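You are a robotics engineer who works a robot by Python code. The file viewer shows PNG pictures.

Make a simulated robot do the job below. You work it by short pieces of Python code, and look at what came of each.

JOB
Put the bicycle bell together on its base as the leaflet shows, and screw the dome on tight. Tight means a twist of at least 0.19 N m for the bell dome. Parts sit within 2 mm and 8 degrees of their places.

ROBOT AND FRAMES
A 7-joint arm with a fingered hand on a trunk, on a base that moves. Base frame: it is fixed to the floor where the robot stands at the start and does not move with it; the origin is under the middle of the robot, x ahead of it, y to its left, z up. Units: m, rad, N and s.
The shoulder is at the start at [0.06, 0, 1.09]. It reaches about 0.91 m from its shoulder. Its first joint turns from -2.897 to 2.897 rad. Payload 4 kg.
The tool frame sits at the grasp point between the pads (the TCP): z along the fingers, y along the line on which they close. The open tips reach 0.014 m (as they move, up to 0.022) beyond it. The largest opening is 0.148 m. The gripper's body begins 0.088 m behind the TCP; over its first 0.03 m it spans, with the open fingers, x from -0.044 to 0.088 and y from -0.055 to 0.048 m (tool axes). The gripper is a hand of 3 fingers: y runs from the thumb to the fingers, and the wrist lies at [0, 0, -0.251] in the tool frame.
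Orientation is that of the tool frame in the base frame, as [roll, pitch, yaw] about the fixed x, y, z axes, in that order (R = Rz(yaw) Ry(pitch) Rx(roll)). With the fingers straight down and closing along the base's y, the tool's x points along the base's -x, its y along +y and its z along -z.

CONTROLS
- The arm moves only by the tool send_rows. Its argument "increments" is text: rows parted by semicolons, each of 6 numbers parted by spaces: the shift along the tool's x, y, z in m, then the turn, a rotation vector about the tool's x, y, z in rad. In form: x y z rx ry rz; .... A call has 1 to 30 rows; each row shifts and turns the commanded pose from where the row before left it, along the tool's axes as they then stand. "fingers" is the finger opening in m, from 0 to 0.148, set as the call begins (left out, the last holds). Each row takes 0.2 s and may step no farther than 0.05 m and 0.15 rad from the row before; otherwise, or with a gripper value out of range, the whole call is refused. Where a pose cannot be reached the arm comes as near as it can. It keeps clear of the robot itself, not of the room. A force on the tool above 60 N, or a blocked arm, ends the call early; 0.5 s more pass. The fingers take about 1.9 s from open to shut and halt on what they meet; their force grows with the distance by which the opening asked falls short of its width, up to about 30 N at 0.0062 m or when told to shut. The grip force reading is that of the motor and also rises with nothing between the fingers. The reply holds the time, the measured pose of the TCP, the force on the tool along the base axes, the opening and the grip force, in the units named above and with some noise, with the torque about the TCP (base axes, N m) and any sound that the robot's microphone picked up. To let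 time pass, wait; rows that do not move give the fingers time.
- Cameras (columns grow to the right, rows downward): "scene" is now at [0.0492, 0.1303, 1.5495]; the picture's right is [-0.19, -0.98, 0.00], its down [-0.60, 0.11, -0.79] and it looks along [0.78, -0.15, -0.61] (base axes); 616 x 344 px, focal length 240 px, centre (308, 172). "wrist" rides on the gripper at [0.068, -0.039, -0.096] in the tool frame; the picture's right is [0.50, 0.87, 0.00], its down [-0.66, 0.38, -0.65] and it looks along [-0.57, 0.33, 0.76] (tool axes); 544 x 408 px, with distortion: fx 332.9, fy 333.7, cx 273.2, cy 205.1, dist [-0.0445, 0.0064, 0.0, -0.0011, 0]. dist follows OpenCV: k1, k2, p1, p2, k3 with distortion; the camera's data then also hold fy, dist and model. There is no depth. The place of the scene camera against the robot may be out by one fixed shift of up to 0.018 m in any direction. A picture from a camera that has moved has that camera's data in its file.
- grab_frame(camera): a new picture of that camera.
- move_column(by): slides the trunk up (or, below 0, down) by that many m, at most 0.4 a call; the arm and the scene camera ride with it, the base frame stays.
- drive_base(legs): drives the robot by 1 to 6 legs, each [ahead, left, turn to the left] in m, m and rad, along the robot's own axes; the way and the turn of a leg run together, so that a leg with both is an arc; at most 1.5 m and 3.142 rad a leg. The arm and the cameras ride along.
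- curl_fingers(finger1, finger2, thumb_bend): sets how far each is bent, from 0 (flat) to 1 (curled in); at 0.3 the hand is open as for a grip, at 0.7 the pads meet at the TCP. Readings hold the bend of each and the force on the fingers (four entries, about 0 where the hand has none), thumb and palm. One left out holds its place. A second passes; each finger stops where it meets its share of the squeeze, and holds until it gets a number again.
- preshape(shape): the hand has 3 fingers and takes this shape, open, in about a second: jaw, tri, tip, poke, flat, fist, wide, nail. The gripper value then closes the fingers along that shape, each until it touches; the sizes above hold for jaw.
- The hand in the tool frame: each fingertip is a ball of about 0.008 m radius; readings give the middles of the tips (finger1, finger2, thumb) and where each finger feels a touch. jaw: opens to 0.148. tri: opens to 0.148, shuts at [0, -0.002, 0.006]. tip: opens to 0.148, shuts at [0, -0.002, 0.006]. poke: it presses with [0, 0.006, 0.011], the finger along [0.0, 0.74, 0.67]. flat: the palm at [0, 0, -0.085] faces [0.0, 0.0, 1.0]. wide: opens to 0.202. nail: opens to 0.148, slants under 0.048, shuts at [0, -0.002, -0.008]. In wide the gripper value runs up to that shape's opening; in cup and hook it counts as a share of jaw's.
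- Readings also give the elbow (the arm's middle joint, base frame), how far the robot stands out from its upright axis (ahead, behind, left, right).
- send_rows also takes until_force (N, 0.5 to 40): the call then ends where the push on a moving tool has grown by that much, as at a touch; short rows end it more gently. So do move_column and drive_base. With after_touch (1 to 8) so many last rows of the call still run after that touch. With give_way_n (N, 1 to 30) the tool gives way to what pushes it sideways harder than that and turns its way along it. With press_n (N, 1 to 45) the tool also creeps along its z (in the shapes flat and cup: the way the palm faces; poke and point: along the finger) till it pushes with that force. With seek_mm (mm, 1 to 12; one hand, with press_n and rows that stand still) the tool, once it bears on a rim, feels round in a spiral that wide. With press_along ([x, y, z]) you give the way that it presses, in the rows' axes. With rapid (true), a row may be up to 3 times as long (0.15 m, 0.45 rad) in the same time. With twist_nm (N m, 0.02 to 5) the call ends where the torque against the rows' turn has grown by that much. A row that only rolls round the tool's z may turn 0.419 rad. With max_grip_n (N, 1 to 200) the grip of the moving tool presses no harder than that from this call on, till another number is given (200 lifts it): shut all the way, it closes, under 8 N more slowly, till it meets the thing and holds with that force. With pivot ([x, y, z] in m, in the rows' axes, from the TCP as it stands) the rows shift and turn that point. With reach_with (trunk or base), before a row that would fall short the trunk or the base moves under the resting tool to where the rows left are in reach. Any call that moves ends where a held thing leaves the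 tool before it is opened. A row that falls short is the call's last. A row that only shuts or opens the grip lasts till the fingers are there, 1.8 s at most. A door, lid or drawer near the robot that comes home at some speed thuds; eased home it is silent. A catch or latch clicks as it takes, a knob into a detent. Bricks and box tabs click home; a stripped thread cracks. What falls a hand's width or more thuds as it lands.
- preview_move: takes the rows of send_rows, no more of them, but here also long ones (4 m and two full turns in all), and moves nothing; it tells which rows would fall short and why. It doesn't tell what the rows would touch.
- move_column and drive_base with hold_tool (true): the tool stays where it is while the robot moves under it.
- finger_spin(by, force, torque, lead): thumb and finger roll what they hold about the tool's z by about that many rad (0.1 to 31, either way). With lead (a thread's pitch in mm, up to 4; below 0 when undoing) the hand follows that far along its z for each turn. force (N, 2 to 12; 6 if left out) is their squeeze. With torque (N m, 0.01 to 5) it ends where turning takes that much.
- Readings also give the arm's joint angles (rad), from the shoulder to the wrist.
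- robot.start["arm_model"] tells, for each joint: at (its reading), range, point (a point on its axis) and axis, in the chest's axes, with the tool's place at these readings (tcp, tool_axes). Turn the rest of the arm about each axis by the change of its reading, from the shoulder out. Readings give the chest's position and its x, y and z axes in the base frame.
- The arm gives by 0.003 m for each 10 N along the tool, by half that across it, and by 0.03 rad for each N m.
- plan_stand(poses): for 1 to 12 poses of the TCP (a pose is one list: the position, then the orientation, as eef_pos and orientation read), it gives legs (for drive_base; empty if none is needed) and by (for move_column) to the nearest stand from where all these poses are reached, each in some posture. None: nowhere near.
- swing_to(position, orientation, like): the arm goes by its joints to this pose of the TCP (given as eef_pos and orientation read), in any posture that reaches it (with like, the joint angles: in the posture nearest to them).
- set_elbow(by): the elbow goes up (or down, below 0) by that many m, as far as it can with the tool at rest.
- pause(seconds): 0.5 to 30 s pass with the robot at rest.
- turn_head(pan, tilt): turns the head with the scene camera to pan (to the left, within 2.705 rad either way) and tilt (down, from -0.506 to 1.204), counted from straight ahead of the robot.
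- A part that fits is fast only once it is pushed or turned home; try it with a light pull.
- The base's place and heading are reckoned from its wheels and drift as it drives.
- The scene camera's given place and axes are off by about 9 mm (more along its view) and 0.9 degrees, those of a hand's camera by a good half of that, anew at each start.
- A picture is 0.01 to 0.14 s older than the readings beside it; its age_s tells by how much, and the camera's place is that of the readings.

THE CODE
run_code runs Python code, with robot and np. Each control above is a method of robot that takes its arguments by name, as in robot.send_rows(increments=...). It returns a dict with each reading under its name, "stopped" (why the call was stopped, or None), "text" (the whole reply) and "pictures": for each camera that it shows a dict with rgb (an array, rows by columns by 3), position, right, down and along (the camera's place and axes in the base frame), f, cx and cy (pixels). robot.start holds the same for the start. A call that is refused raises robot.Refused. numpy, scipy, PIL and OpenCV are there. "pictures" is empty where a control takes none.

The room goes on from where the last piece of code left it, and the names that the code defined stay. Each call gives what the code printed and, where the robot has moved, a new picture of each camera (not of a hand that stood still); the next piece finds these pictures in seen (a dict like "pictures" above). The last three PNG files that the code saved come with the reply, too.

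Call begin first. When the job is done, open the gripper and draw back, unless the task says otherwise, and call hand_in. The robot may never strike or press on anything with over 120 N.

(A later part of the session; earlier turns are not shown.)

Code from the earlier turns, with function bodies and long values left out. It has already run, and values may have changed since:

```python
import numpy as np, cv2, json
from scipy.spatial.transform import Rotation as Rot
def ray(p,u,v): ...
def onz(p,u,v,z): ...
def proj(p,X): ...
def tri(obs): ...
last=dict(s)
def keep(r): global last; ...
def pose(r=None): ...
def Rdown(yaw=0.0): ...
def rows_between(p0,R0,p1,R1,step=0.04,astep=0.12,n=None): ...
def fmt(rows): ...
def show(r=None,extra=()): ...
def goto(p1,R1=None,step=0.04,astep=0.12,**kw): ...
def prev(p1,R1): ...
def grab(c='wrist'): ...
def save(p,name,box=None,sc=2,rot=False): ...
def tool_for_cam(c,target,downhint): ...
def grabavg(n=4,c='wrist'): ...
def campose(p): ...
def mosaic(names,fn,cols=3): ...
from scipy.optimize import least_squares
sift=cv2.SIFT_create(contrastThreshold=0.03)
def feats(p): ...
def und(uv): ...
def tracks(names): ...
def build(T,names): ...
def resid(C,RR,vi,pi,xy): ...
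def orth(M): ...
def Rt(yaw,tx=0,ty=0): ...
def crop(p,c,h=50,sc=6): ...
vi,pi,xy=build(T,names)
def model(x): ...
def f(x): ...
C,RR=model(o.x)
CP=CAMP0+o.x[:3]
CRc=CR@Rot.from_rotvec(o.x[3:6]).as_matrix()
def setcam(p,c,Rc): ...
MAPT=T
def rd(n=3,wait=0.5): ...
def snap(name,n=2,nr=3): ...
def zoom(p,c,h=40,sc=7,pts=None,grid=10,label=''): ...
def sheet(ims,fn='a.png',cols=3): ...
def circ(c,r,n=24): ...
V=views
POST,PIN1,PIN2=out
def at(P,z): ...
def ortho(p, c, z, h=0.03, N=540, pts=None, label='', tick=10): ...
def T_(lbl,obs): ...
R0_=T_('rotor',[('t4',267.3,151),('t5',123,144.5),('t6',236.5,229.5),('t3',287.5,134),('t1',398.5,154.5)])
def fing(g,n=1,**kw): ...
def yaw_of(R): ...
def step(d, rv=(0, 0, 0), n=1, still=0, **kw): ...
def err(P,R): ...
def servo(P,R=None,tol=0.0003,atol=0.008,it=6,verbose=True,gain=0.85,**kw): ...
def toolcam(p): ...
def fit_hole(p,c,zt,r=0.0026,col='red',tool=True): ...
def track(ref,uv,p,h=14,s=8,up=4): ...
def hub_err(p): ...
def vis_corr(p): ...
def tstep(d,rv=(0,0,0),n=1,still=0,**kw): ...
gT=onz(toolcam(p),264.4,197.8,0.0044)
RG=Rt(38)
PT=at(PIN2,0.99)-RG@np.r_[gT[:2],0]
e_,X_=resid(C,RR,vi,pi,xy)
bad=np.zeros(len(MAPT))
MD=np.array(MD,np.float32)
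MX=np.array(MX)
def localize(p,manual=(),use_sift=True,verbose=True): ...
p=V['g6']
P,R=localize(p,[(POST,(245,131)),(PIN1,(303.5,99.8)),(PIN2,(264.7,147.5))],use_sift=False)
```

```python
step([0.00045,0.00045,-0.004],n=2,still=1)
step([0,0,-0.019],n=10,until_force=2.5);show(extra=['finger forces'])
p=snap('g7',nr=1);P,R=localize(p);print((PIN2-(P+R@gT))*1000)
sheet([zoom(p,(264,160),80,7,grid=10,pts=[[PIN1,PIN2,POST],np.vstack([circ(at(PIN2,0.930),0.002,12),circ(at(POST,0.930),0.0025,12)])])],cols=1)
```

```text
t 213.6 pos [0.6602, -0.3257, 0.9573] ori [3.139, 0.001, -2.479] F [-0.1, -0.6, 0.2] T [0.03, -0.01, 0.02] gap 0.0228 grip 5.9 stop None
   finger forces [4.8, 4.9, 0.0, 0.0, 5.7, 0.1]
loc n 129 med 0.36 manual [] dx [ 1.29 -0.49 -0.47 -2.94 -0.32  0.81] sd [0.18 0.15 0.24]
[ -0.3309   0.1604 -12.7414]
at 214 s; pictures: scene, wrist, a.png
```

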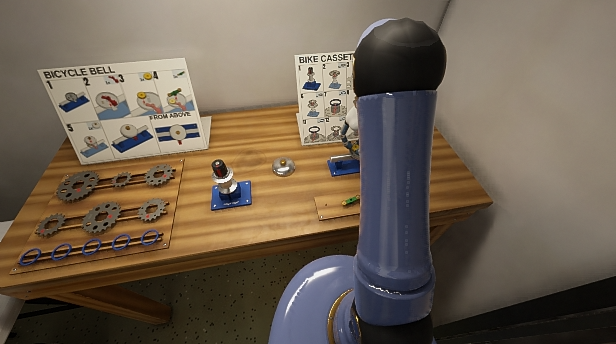

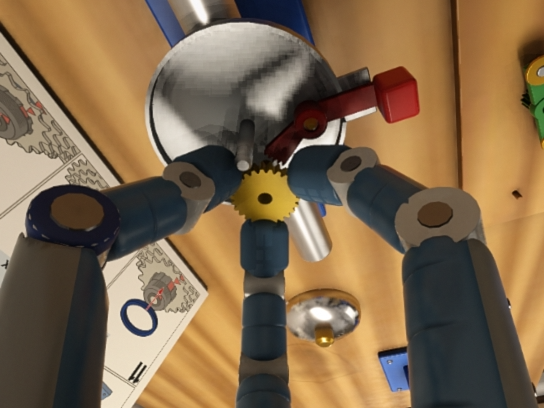

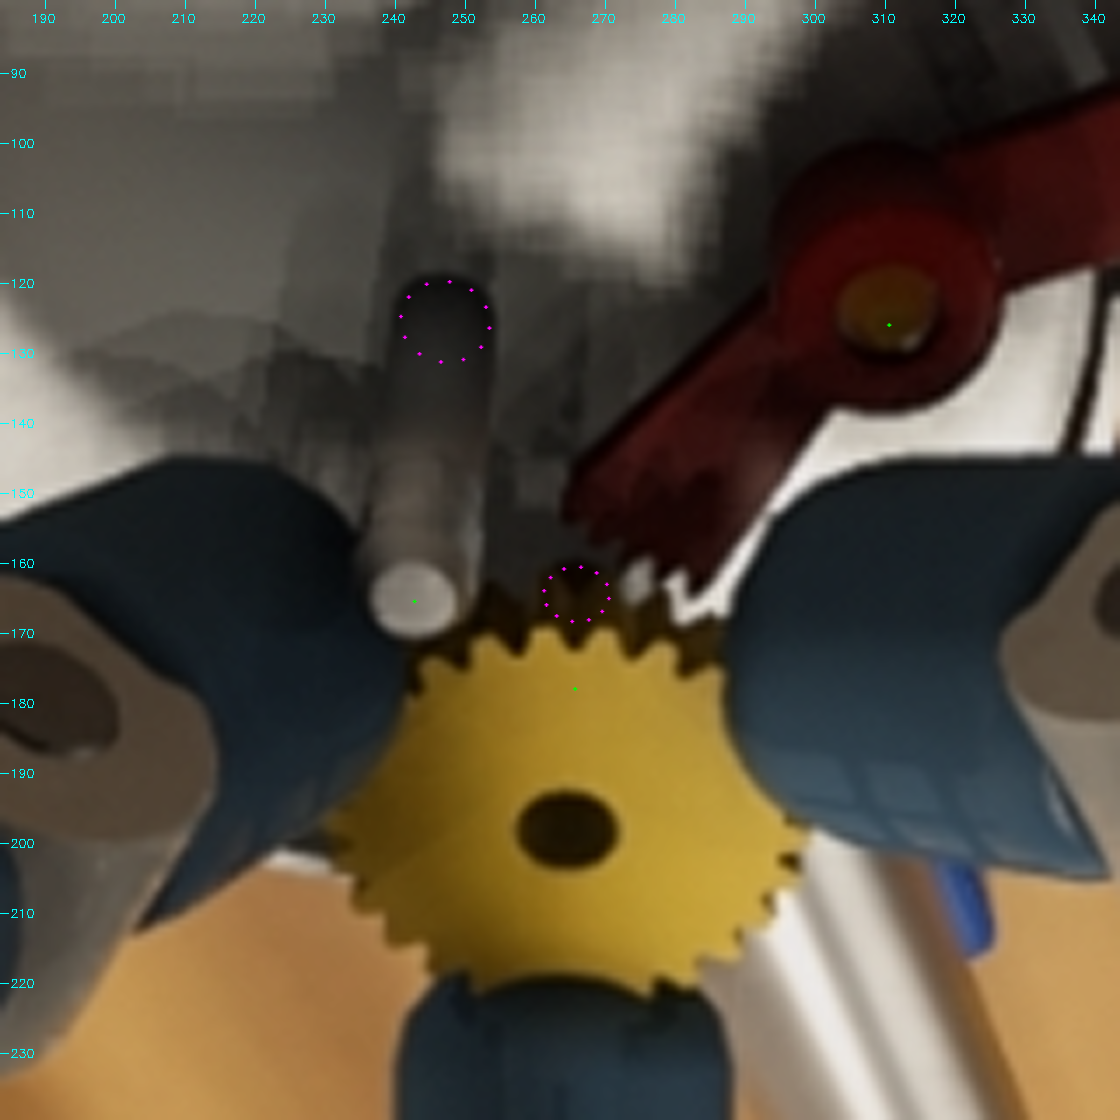

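```python
step([-0.0003,0.0001,-0.001],n=2,still=1)
step([0,0,-0.0065],n=13,until_force=2.2);show(extra=['finger forces','touch'])
p=snap('g8',nr=2);print(p['F']);P,R=localize(p);print((PIN2-(P+R@gT))*1000)
sheet([zoom(p,(264,170),80,7,grid=10,pts=[[PIN1,PIN2,POST],np.vstack([circ(at(POST,0.930),0.0025,12)])])],cols=1)
```

```text
t 217.6 pos [0.6602, -0.3259, 0.9507] ori [3.14, 0.0, -2.477] F [-0.4, 0.0, 0.2] T [0.01, -0.04, -0.02] gap 0.0222 grip 6.2 stop None
   finger forces [4.5, 5.2, 0.0, 0.0, 5.6, 0.1]
   touch [[0.0124, 0.0057, 0.0046], [-0.012, 0.0061, 0.0063], [-0.0006, -0.0134, 0.0055]]
[ 0.75 -0.85 -0.45]
loc n 107 med 0.34 manual [] dx [-0.23 -0.27  0.21 -3.64 -0.92  0.69] sd [0.19 0.15 0.26]
[ 0.7911  0.693  -6.0701]
at 219 s; pictures: scene, wrist, a.png
```

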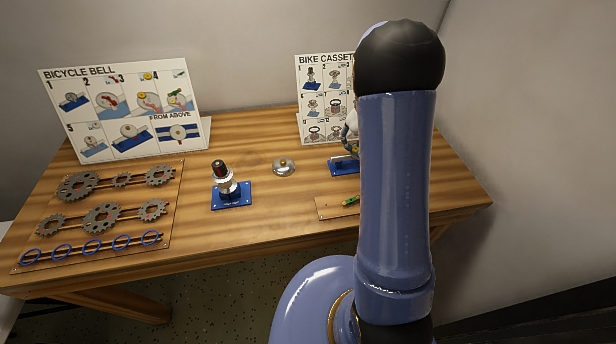

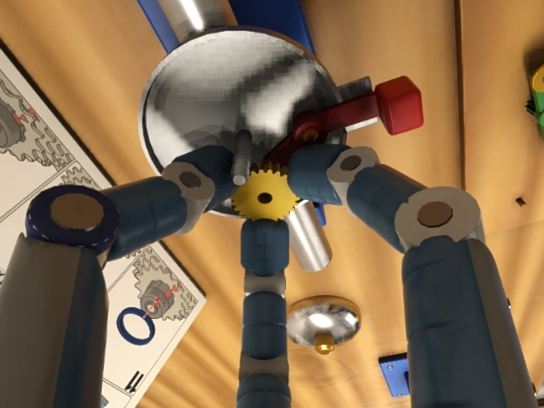

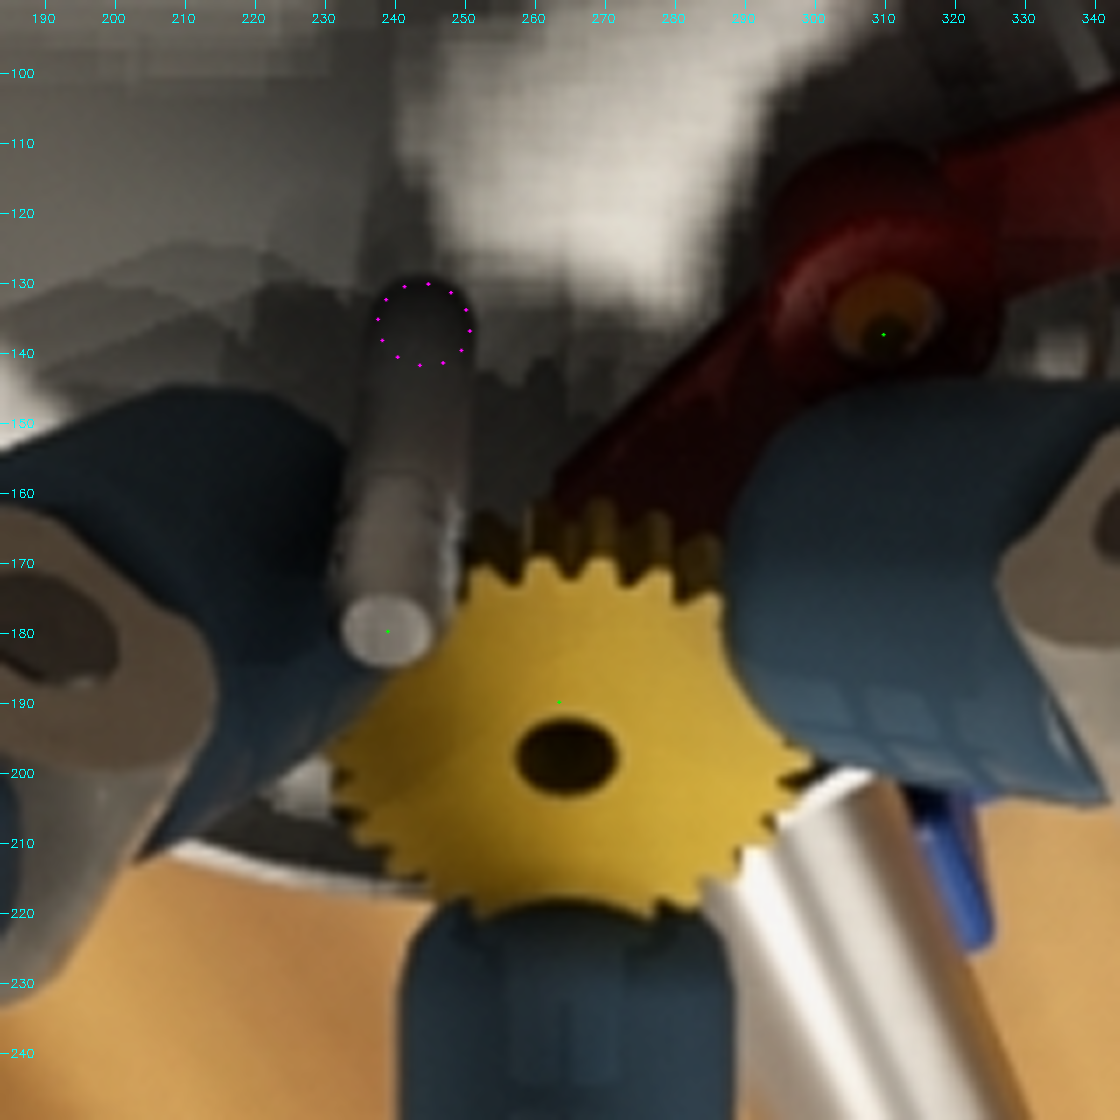

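```python
step([0.0005,0.0005,-0.0003],n=2,still=1)
step([0,0,-0.0015],n=4,until_force=2.0);show(extra=['finger forces','touch'])
p=snap('g9',nr=2);print(p['F']);P,R=localize(p);print((PIN2-(P+R@gT))*1000)
sheet([zoom(p,(264,170),80,7,grid=10,pts=[[PIN1,PIN2,POST],np.vstack([circ(at(POST,0.930),0.0025,12)])])],cols=1)
```

```text
t 220.5 pos [0.6609, -0.3263, 0.9498] ori [3.138, 0.001, -2.479] F [-0.7, -0.9, 0.9] T [0.02, 0.03, 0.0] gap 0.0223 grip 5.8 stop stopped in row 3: the force on the tool changed by as much as was asked; the commanded pose now lies on the row's line, as far along as the tool got
   finger forces [4.9, 6.2, 0.1, 0.0, 5.9, 0.1]
   touch [[0.0112, 0.0068, 0.0048], [-0.0116, 0.0072, 0.007], [-0.0005, -0.0126, 0.0065]]
[0.15 0.2  0.65]
loc n 102 med 0.39 manual [] dx [ 0.54 -0.14 -0.06 -2.63 -1.01  0.94] sd [0.19 0.15 0.26]
[-0.4853  0.4084 -5.553 ]
at 222 s; pictures: scene, wrist, a.png
```

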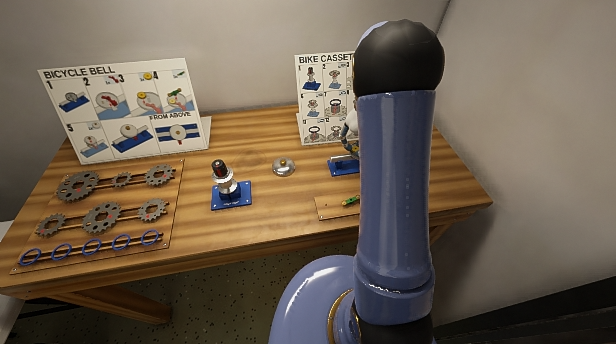

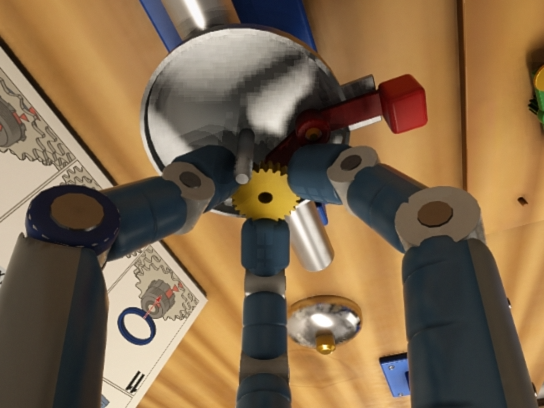

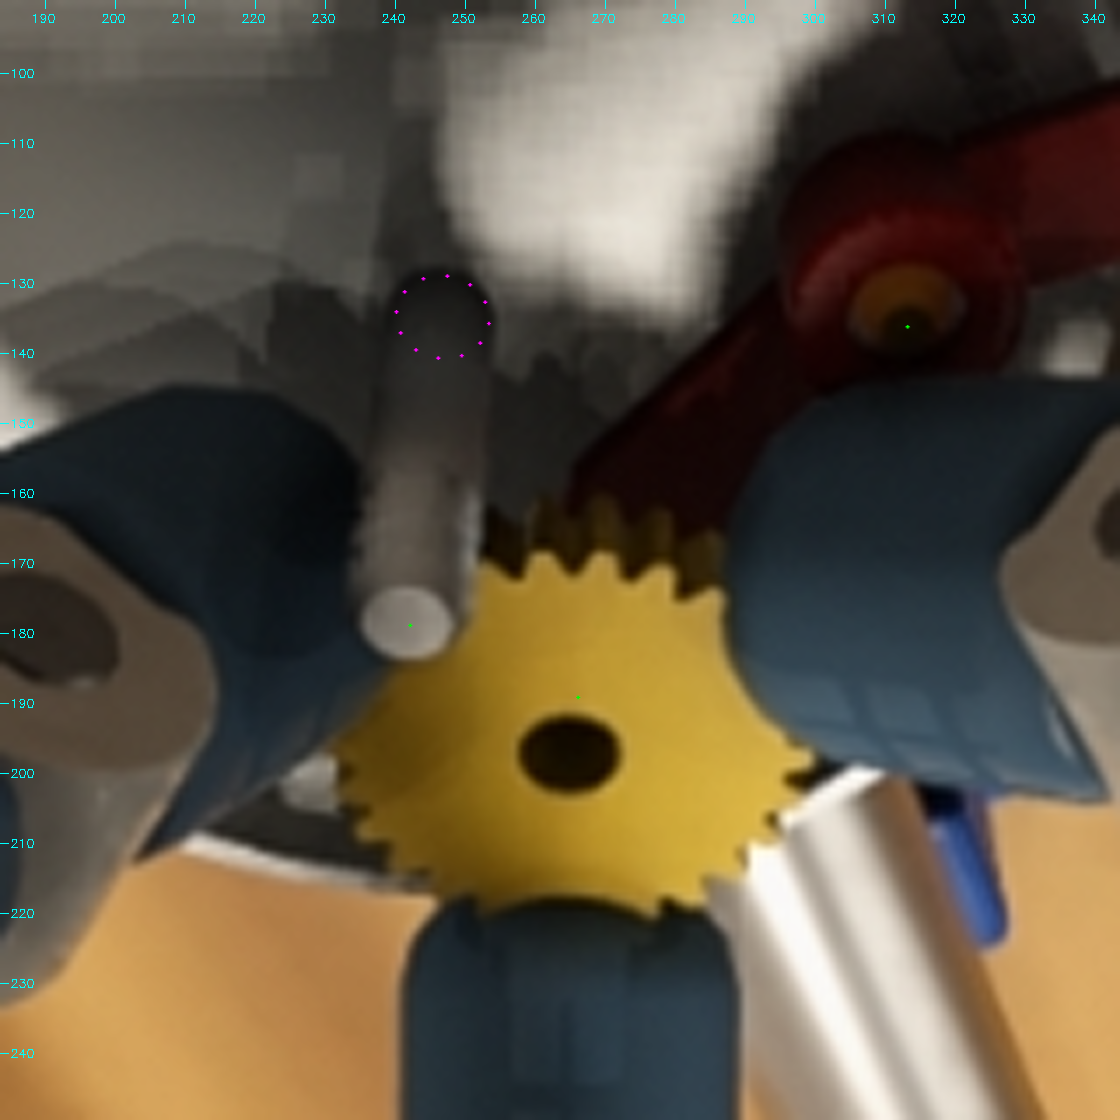

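```python
step([0,0,0.0004],n=1,still=1)
r=fing(0.027,3);show(extra=['finger forces','touch']);print([l for l in r['text'].split('\n') if 'sound' in l.lower() or 'heard' in l.lower()])
r=fing(0.031,3);show(extra=['finger forces','touch'])
p=snap('g10',nr=1);P,R=localize(p)
sheet([zoom(p,(264,170),80,7,grid=10,pts=[[PIN1,PIN2,POST],np.vstack([circ(at(PIN2,0.940),0.0133,28)])])],cols=1)
```

```text
t 223.3 pos [0.6609, -0.3263, 0.9497] ori [3.138, 0.001, -2.479] F [0.0, -0.2, 0.9] T [0.0, 0.01, 0.01] gap 0.0253 grip 0.1 stop None
   finger forces [0.2, 0.4, 0.0, 0.0, 0.1, 0.0]
   touch [None, [-0.0168, 0.0067, 0.014], None]
[]
t 224.4 pos [0.661, -0.3262, 0.9503] ori [3.138, 0.001, -2.479] F [-0.6, -0.1, -0.1] T [0.03, -0.01, -0.01] gap 0.0294 grip 0.0 stop None
   finger forces [0.0, 0.0, 0.0, 0.1, 0.1, 0.0]
   touch None
loc n 114 med 0.37 manual [] dx [ 0.47 -0.12  0.19 -3.31 -0.09  0.56] sd [0.16 0.12 0.18]
at 225 s; pictures: scene, wrist, a.png
```

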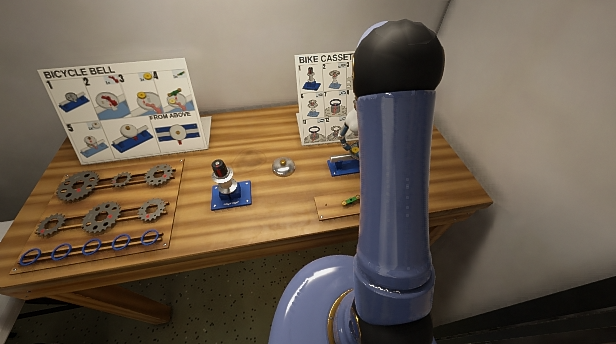

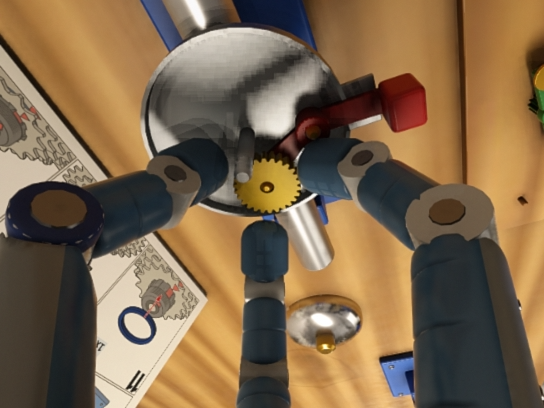

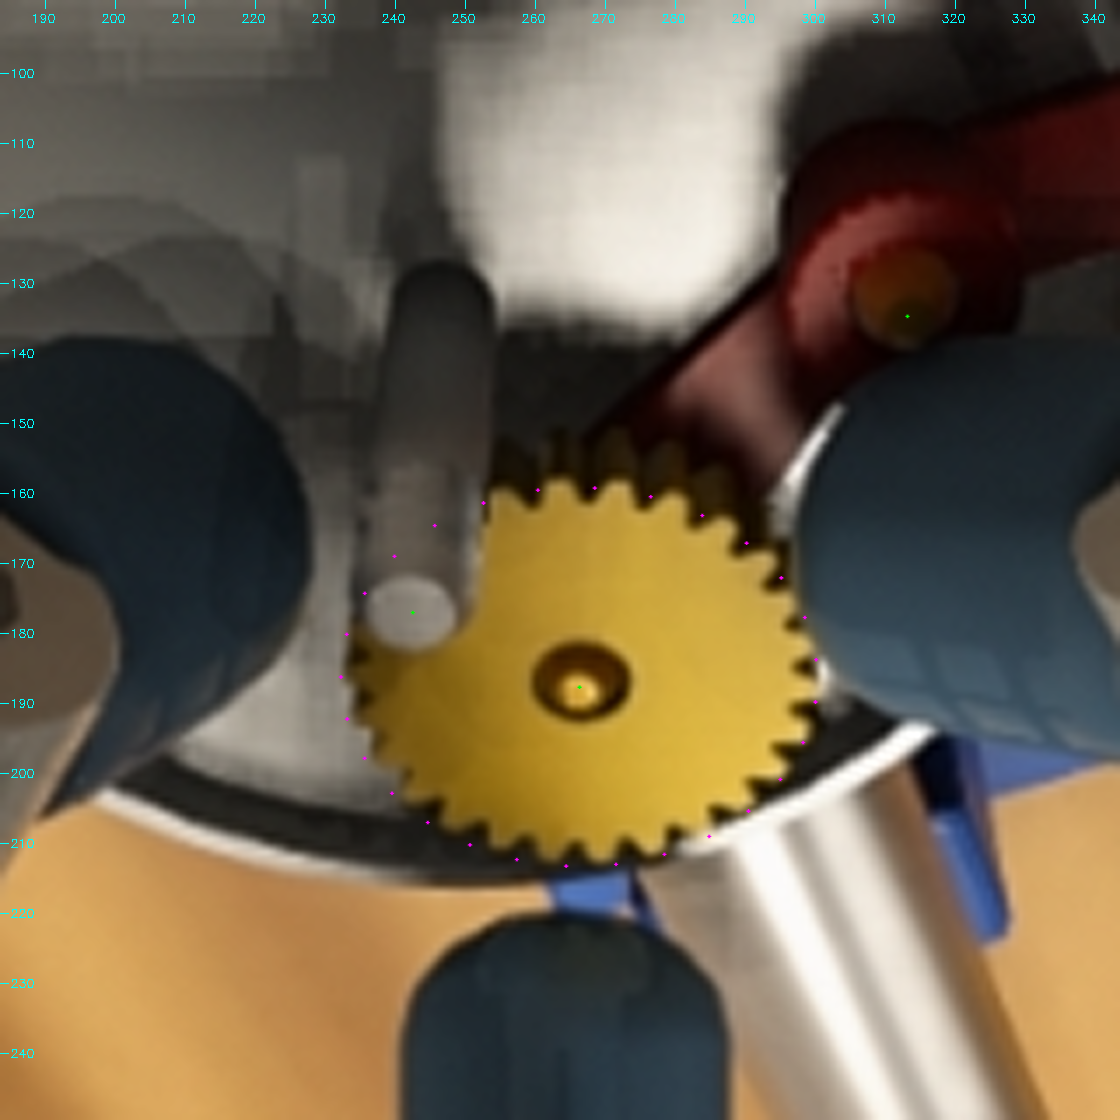

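```python
step([0,0,0.03],n=10,until_force=4);show()
step([0,0,0.01],n=1);fing(0.06,1)
goto([0.655,-0.34,0.99],Rt(-30));p1=snap('g11',nr=1);localize(p1)
goto([0.655,-0.34,0.99],Rt(-120));p2=snap('g12',nr=1);localize(p2)
goto([0.60,-0.33,0.99],Rt(-30));p3=snap('g13',nr=1);localize(p3)
sheet([ortho(p,[0.645,-0.338],0.9395,0.042,pts=[[PIN1,PIN2],circ(at(PIN2,0.940),0.0133,28)]) for p in(p1,p2,p3)]+[zoom(p,proj(p,(PIN1+PIN2)/2)[0],67,4,grid=20)[:536,:536].copy() if False else cv2.resize(zoom(p,proj(p,(PIN1+PIN2)/2)[0],67,4,grid=20),(540,540)) for p in(p1,p2,p3)])
```

```text
t 227.3 pos [0.6621, -0.3266, 0.979] ori [3.138, 0.001, -2.479] F [0.1, -1.2, -0.1] T [0.01, -0.01, 0.03] gap 0.0298 grip 0.1 stop None
loc n 621 med 0.25 manual [] dx [ 0.5  -1.37 -0.    1.29 -0.49 -1.43] sd [0.06 0.08 0.12]
loc n 186 med 0.28 manual [] dx [-0.91  0.1  -0.57  0.39 -0.23  1.33] sd [0.19 0.1  0.24]
loc n 483 med 0.26 manual [] dx [ 1.13  0.21 -0.38 -2.61  0.74 -0.23] sd [0.09 0.15 0.23]
at 239 s; pictures: scene, wrist, a.png
```

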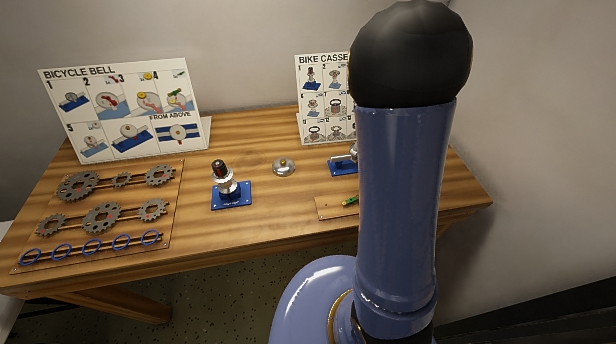

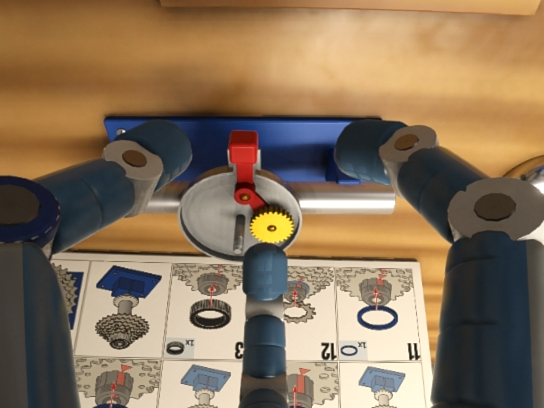

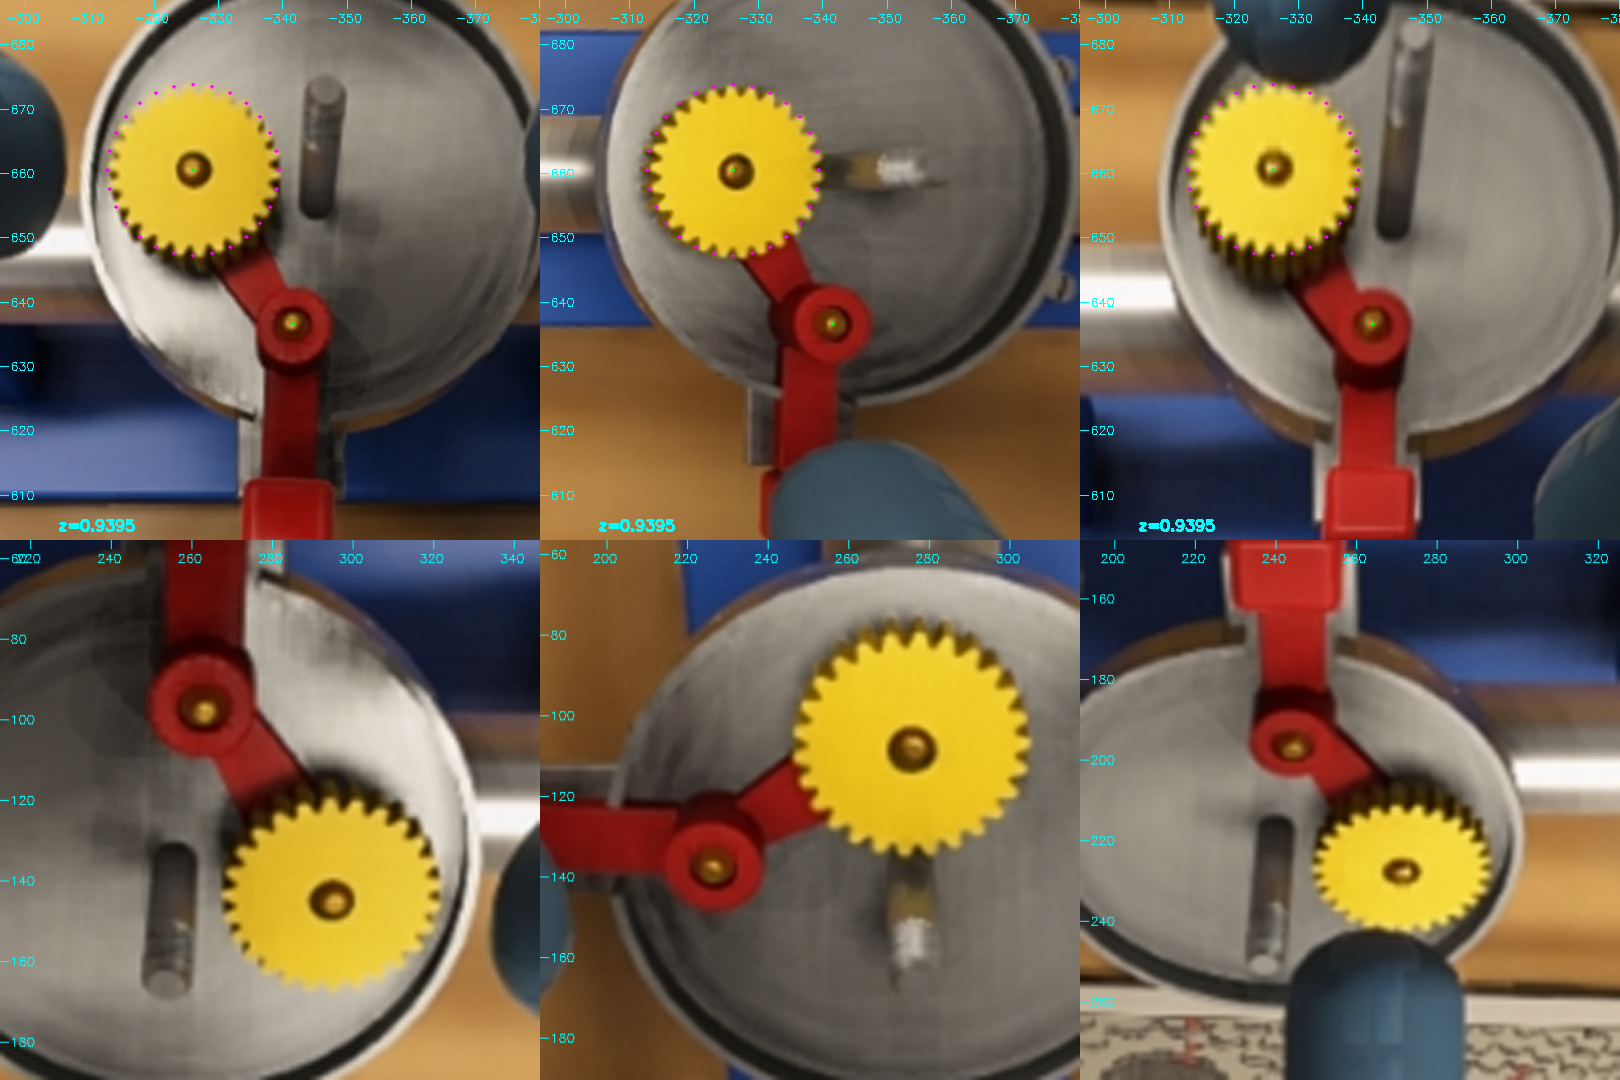

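```python
fing(0.08,1)
goto([0.53,-0.28,0.99],Rt(-30))
goto([0.535,-0.275,0.925],Rt(-20,0,-22));snap('r0',nr=1);show(extra=['joint angles'])
goto([0.516,-0.275,0.92],Rt(-20));snap('r1',nr=1)
goto([0.516,-0.275,0.92],Rt(-140));snap('r2',nr=1)
goto([0.516,-0.275,0.92],Rt(-78));snap('r3',nr=1);show(extra=['joint angles'])
sheet([zoom(V[n],proj(V[n],R0_-[0,0,0.004])[0],80,5,label=n) for n in['r0','r1','r2','r3']],cols=2)
```

```text
t 242.9 pos [0.5341, -0.275, 0.9249] ori [3.005, 0.356, 2.772] F [0.4, -0.1, 0.3] T [0.03, 0.03, -0.02] gap 0.0792 grip 0.0 stop None
   joint angles [-0.148, 0.098, -0.435, 2.531, 0.757, 0.209, -2.218]
t 251.6 pos [0.5156, -0.2768, 0.9202] ori [3.14, 0.004, 1.775] F [0.3, -1.2, 0.2] T [-0.01, 0.0, -0.03] gap 0.0792 grip 0.1 stop None
   joint angles [-0.522, 0.309, -0.824, 2.285, 0.361, 0.674, -0.768]
at 252 s; pictures: scene, wrist, a.png
```

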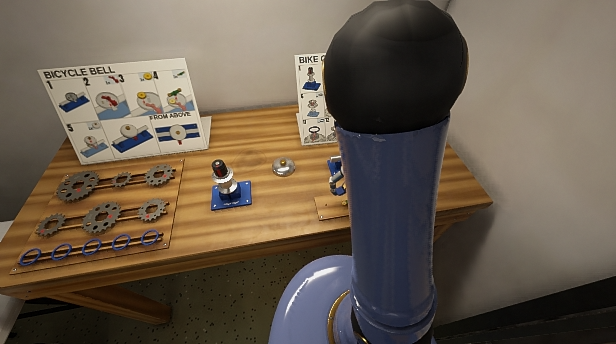

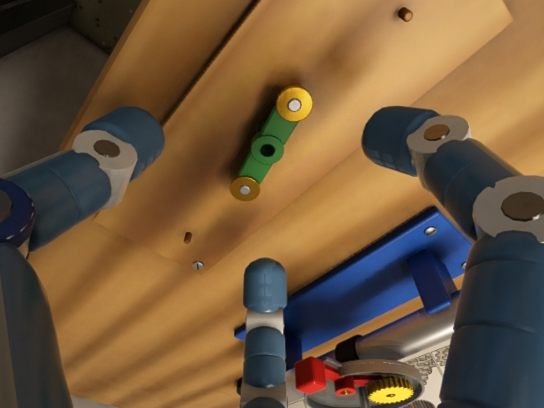

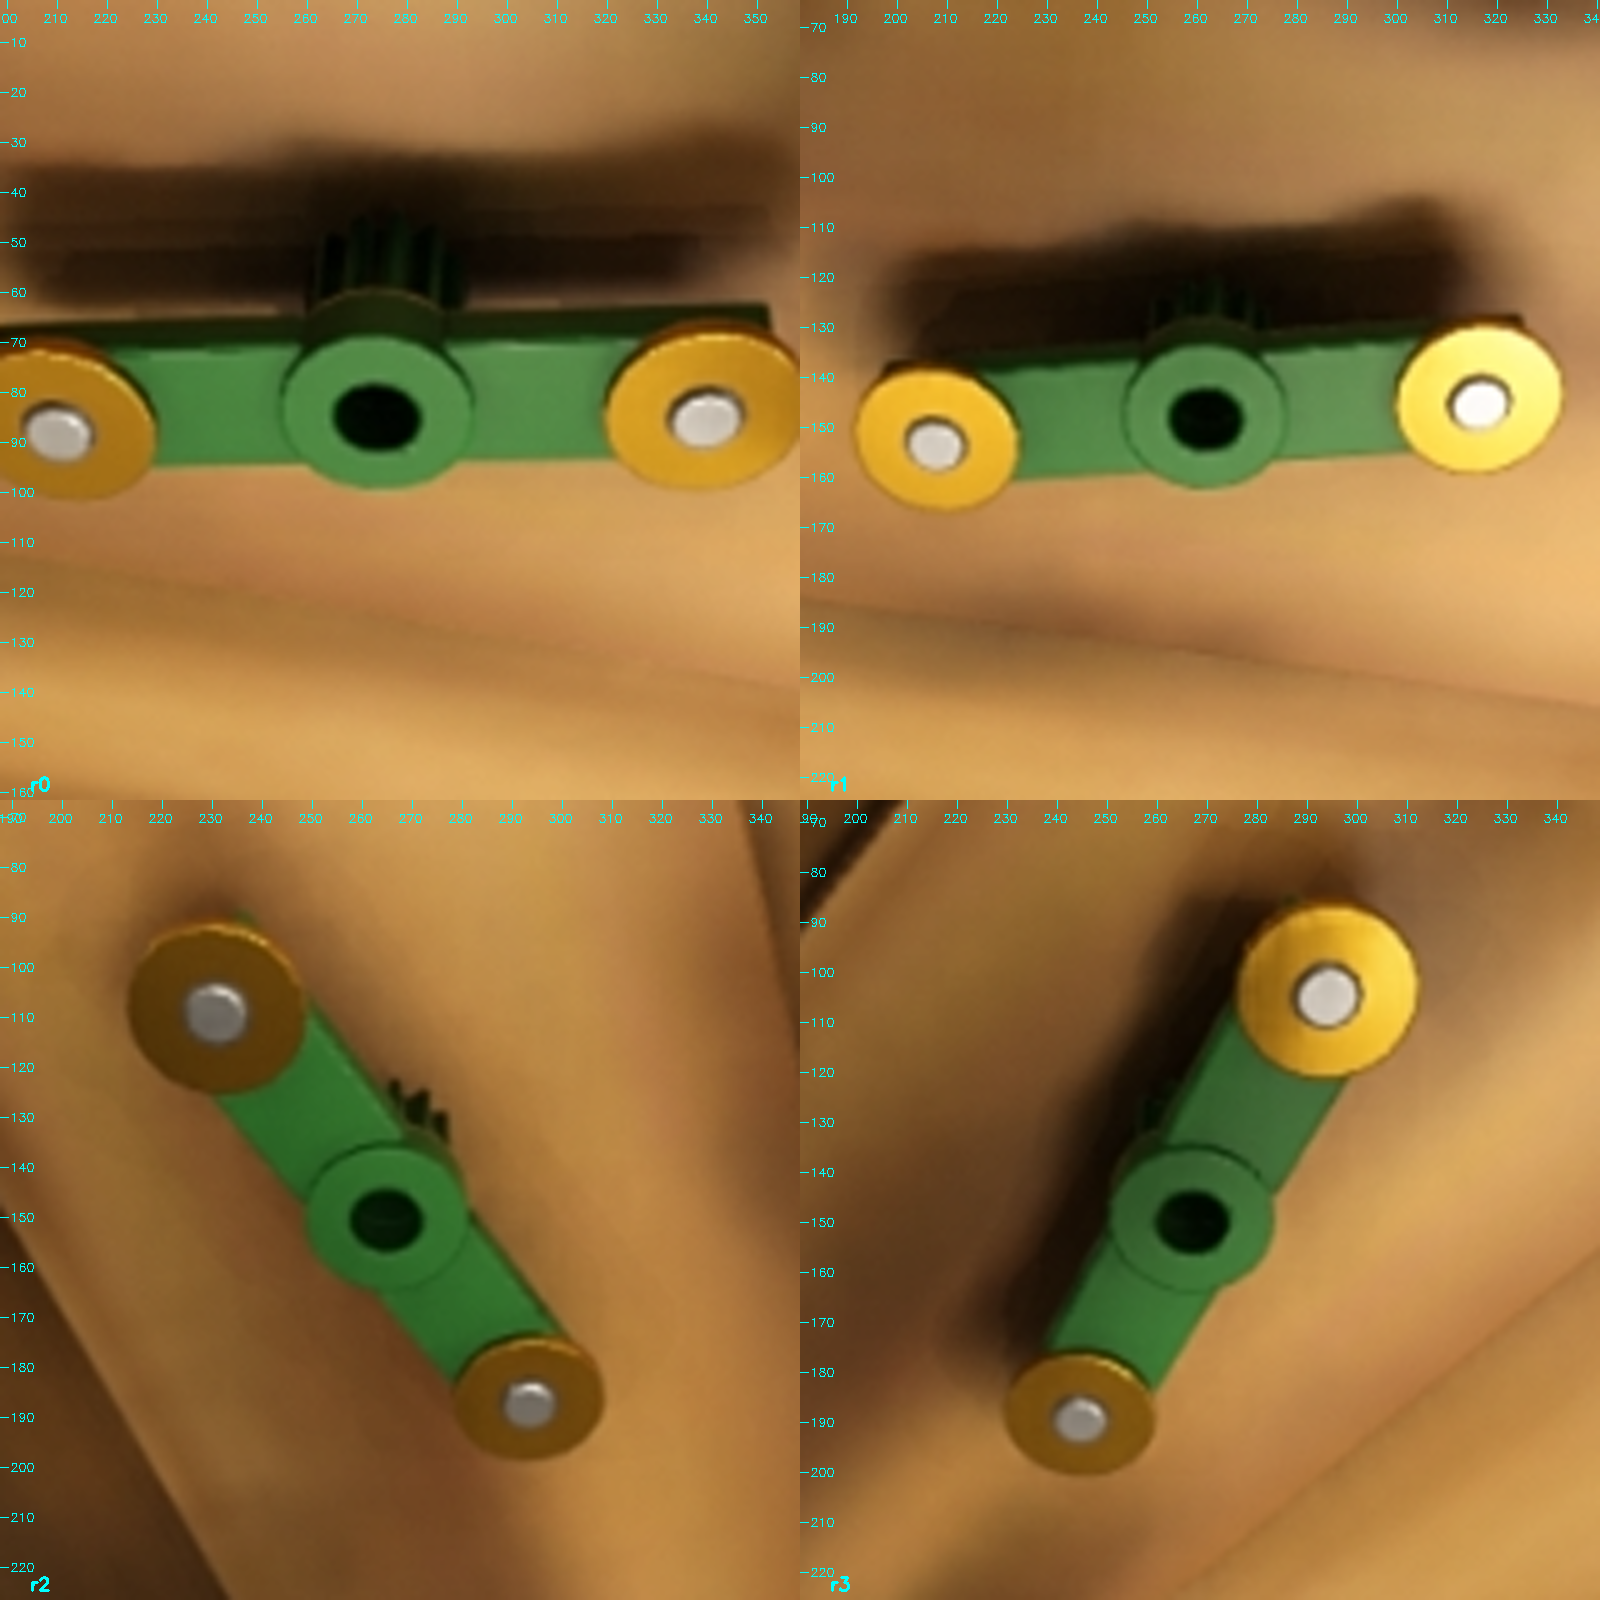

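```python
RH=T_('rotor hub',[('r0',274,85),('r1',262,148.5),('r2',265,150.7),('r3',267.3,150),('t4',267.3,151),('t3',287.5,134)])
RA=T_('rivet +y',[('r0',339.8,85.5),('r1',316.6,145.6),('r2',230.7,109.4),('r3',294.2,105.2)])
RB=T_('rivet -y',[('r0',210,88.6),('r1',208,153.7),('r2',293.6,187.7),('r3',244.7,189.8)])
ax=(RA-RB);ax[2]=0;ax/=np.linalg.norm(ax);print('heading',np.degrees(np.arctan2(ax[1],ax[0])),np.linalg.norm(RA-RB))
nrm=np.array([-ax[1],ax[0],0]);print(nrm)
p=V['r0'];H=onz(p,274,85,RH[2])
def hit_plane(p,u,v,P0,n):
    o,d=ray(p,u,v);return o+d*((P0-o)@n)/(d@n)
for lbl,u,v,off in[('hub top near',274,68.7,0.007),('hub bottom near',274.5,59.3,0.007),('pinion bottom',275,43.5,0.0065),('bar top',300,69.8,0.005),('bar bottom',300,63.8,0.005),('washer top',338,68,0.007),('washer bot',338,65.5,0.007)]:
    print(lbl,hit_plane(p,u,v,H+nrm*off,nrm)[2]*1000)
print(np.linalg.norm(onz(p,254.5,84,RH[2])-onz(p,293.7,84,RH[2])),np.linalg.norm(onz(p,265,85,RH[2])-onz(p,283,85,RH[2])),np.linalg.norm(onz(p,300,69.8,RH[2]-0.0005)-onz(p,300,93.6,RH[2]-0.0005)))
```

```text
rotor hub [ 515.8 -274.9  883.2] err 4.7
rivet +y [ 509.3 -251.4  884. ] err 4.0
rivet -y [ 521.8 -298.9  884.2] err 4.7
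heading 104.69586839272394 0.04905279832857011
[-0.9673 -0.2537  0.    ]
hub top near 882.6160356381303
hub bottom near 877.5309764168159
pinion bottom 867.7716235409961
bar top 881.0921682819225
bar bottom 877.8365509602992
washer top 882.9148725414824
washer bot 881.6070864718914
0.014822772596967827 0.006828832357361822 0.011283006438361495
at 252 s; pictures: none, as the robot has not moved
```

```python
def rotor_in_tool(p,h,a,b,zt):
    tc=toolcam(p);H=onz(tc,*h,zt);A=onz(tc,*a,zt-0.0008);B=onz(tc,*b,zt-0.0008)
    d=A-B;ang=np.degrees(np.arctan2(d[1],d[0]));print('hub',H*1000,'bar angle in tool',ang,'len',np.linalg.norm(d)*1000);return H,ang
p=V['r3'];H,ang=rotor_in_tool(p,(267.3,150),(294.2,105.2),(244.7,189.8),p['tcp'][2]-0.883)
fing(0.05,1)
da=np.radians(ang);Hn=Rot.from_euler('z',-da).apply(H)
tstep([0,0,0],[0,0,da],n=1)
tstep([Hn[0],Hn[1]+0.0055,0.0],n=2)
tstep([0,0,0.02],n=4,still=1)
p=snap('r4',nr=1);show();save(p,'a.png',box=(130,60,400,300),sc=4)
```

```text
hub [ 1.5508  0.5972 37.2   ] bar angle in tool -3.107432779750312 len 49.13241731646543
t 255.7 pos [0.5222, -0.2734, 0.9006] ori [3.141, 0.003, 1.836] F [-0.2, 0.0, -0.2] T [-0.01, -0.01, 0.02] gap 0.0489 grip 0.0 stop None
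at 256 s; pictures: scene, wrist, a.png
```

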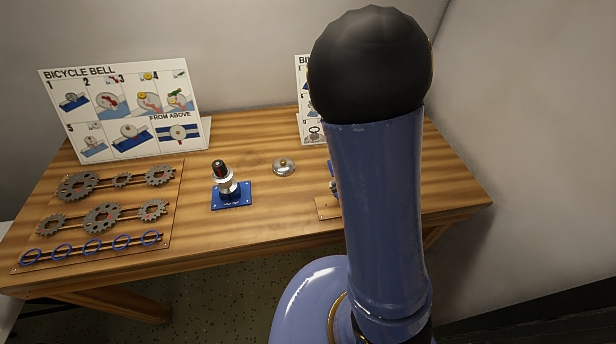

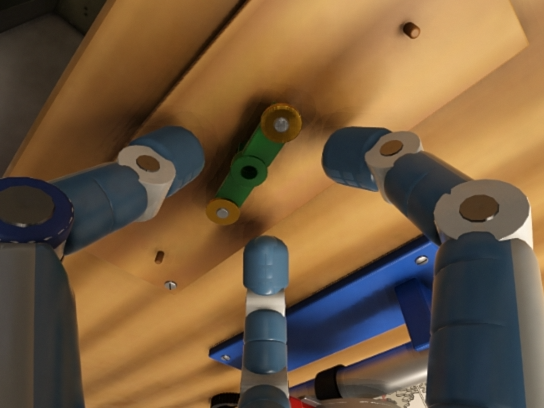

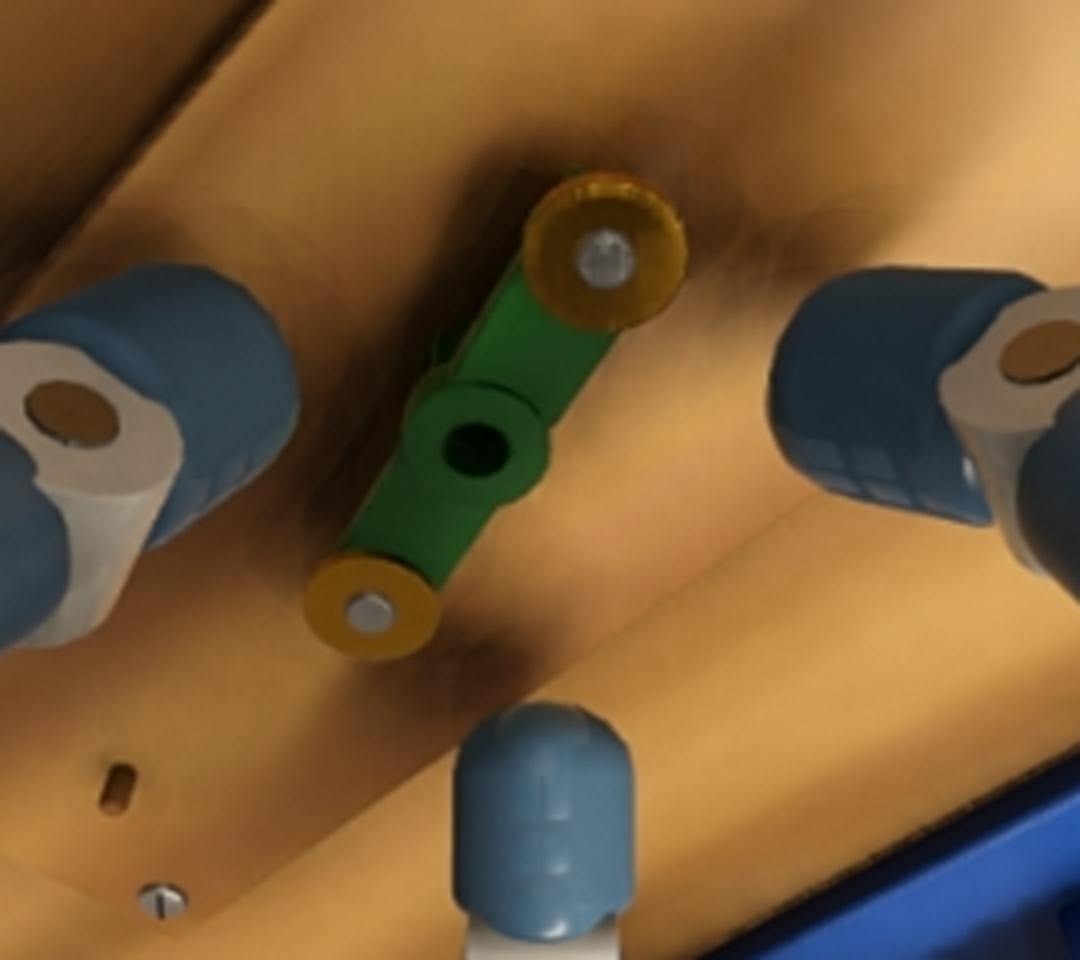

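```python
H,ang=rotor_in_tool(p,(248.9,171.6),(281.1,124.4),(222.1,212.4),p['tcp'][2]-0.883)
tstep([0,0,0.013],n=5,until_force=2.5);show()
tstep([0,0,0.008],n=16,until_force=1.8);show(extra=['finger forces','touch'])
p=snap('r5',nr=2);print(p['F']);show(extra=['finger forces','touch'])
sheet([zoom(p,(250,200),90,6,grid=10)],cols=1)
```

```text
hub [-0.4822 -6.6463 17.6   ] bar angle in tool 0.5096048709101835 len 49.34824632592598
t 257.2 pos [0.5226, -0.2734, 0.8868] ori [-3.141, 0.003, 1.835] F [-0.1, -0.6, 1.1] T [0.07, 0.01, -0.02] gap 0.0489 grip 0.1 stop None
t 259.7 pos [0.5228, -0.2727, 0.8838] ori [3.14, 0.003, 1.835] F [0.4, -0.6, 1.0] T [0.01, 0.0, -0.05] gap 0.0494 grip 0.0 stop stopped in row 10: the force on the tool changed by as much as was asked; the commanded pose now lies on the row's line, as far along as the tool got
   finger forces [0.5, 0.4, 0.0, 0.0, 0.0, 0.1]
   touch [[0.0293, 0.0141, 0.0142], [-0.0287, 0.0147, 0.0154], None]
[ 0.3  -0.35  0.9 ]
t 260.7 pos [0.5227, -0.2727, 0.8838] ori [3.141, 0.004, 1.835] F [0.6, -0.5, 0.6] T [-0.01, -0.03, 0.02] gap 0.0495 grip 0.1 stop None
   finger forces [0.4, 0.3, 0.0, 0.0, 0.0, 0.0]
   touch [[0.0292, 0.016, 0.0149], [-0.0271, 0.0158, 0.0155], None]
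at 261 s; pictures: scene, wrist, a.png
```

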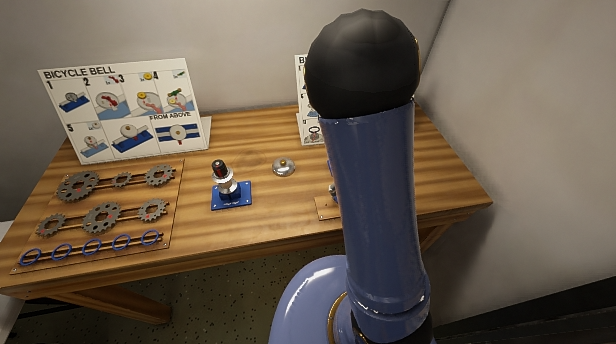

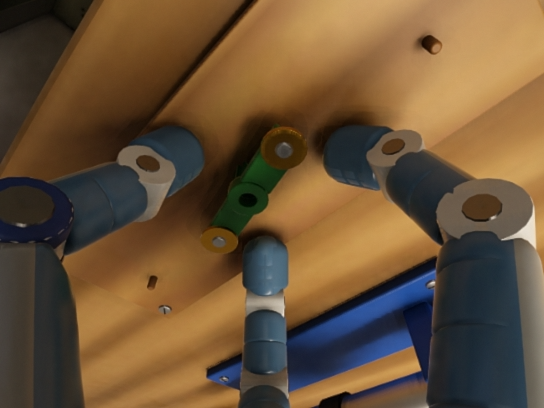

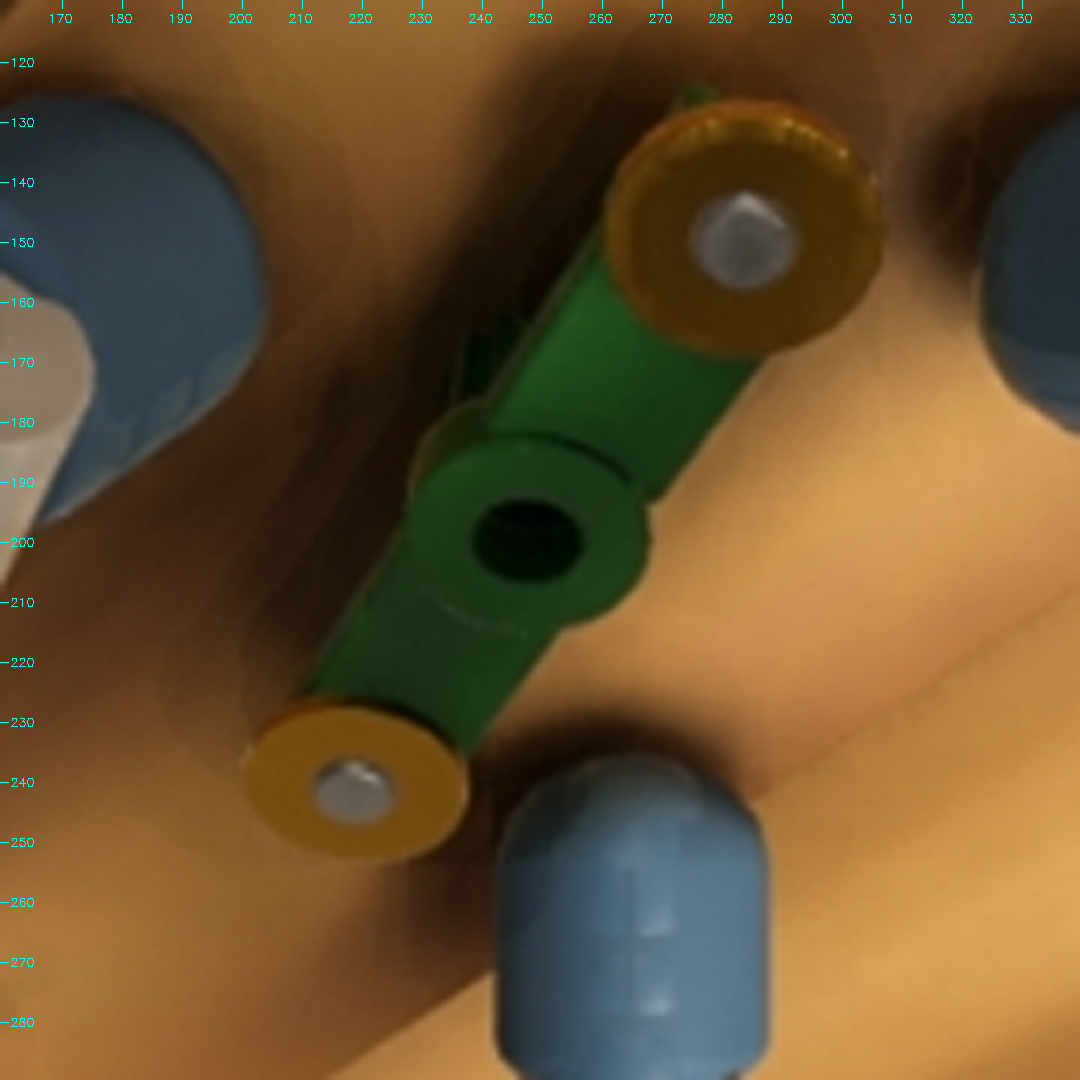

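```python
H,ang=rotor_in_tool(p,(247.7,199.7),(284,150.4),(219,241.8),-0.0002)
tstep([H[0],H[1]+0.0058,-0.0036],n=2,still=1);show()
for g in(0.036,0.031,0.027):
    fing(g,3);print(g,last['finger_gap'],last['finger forces'],last.get('touch'),last.get('mean force'))
    if max(last['finger forces'])>0.5: break
p=snap('r6',nr=1);print(p['tips'])
sheet([zoom(p,(250,195),90,6,grid=10)],cols=1)
```

```text
hub [-0.1524 -6.3558 -0.2   ] bar angle in tool 0.3594803415293033 len 49.09701543092543
t 261.5 pos [0.5216, -0.2731, 0.8853] ori [-3.141, 0.004, 1.835] F [0.8, 0.7, 0.5] T [0.0, 0.01, 0.0] gap 0.0494 grip 0.0 stop None
0.036 0.0358 [0.1, 0.1, 0.0, 0.0, 0.0, 0.1] None [-0.08, 0.1, 0.04]
0.031 0.0295 [0.1, 0.0, 0.0, 0.0, 0.1, 0.0] None [0.02, 0.15, 0.07]
0.027 0.0275 [0.0, 0.1, 0.1, 0.1, 0.1, 0.0] None [-0.36, 0.36, 0.01]
[[ 0.0184  0.0108  0.0061]
 [-0.018   0.01    0.0054]
 [ 0.0003 -0.0219  0.005 ]]
at 265 s; pictures: scene, wrist, a.png
```

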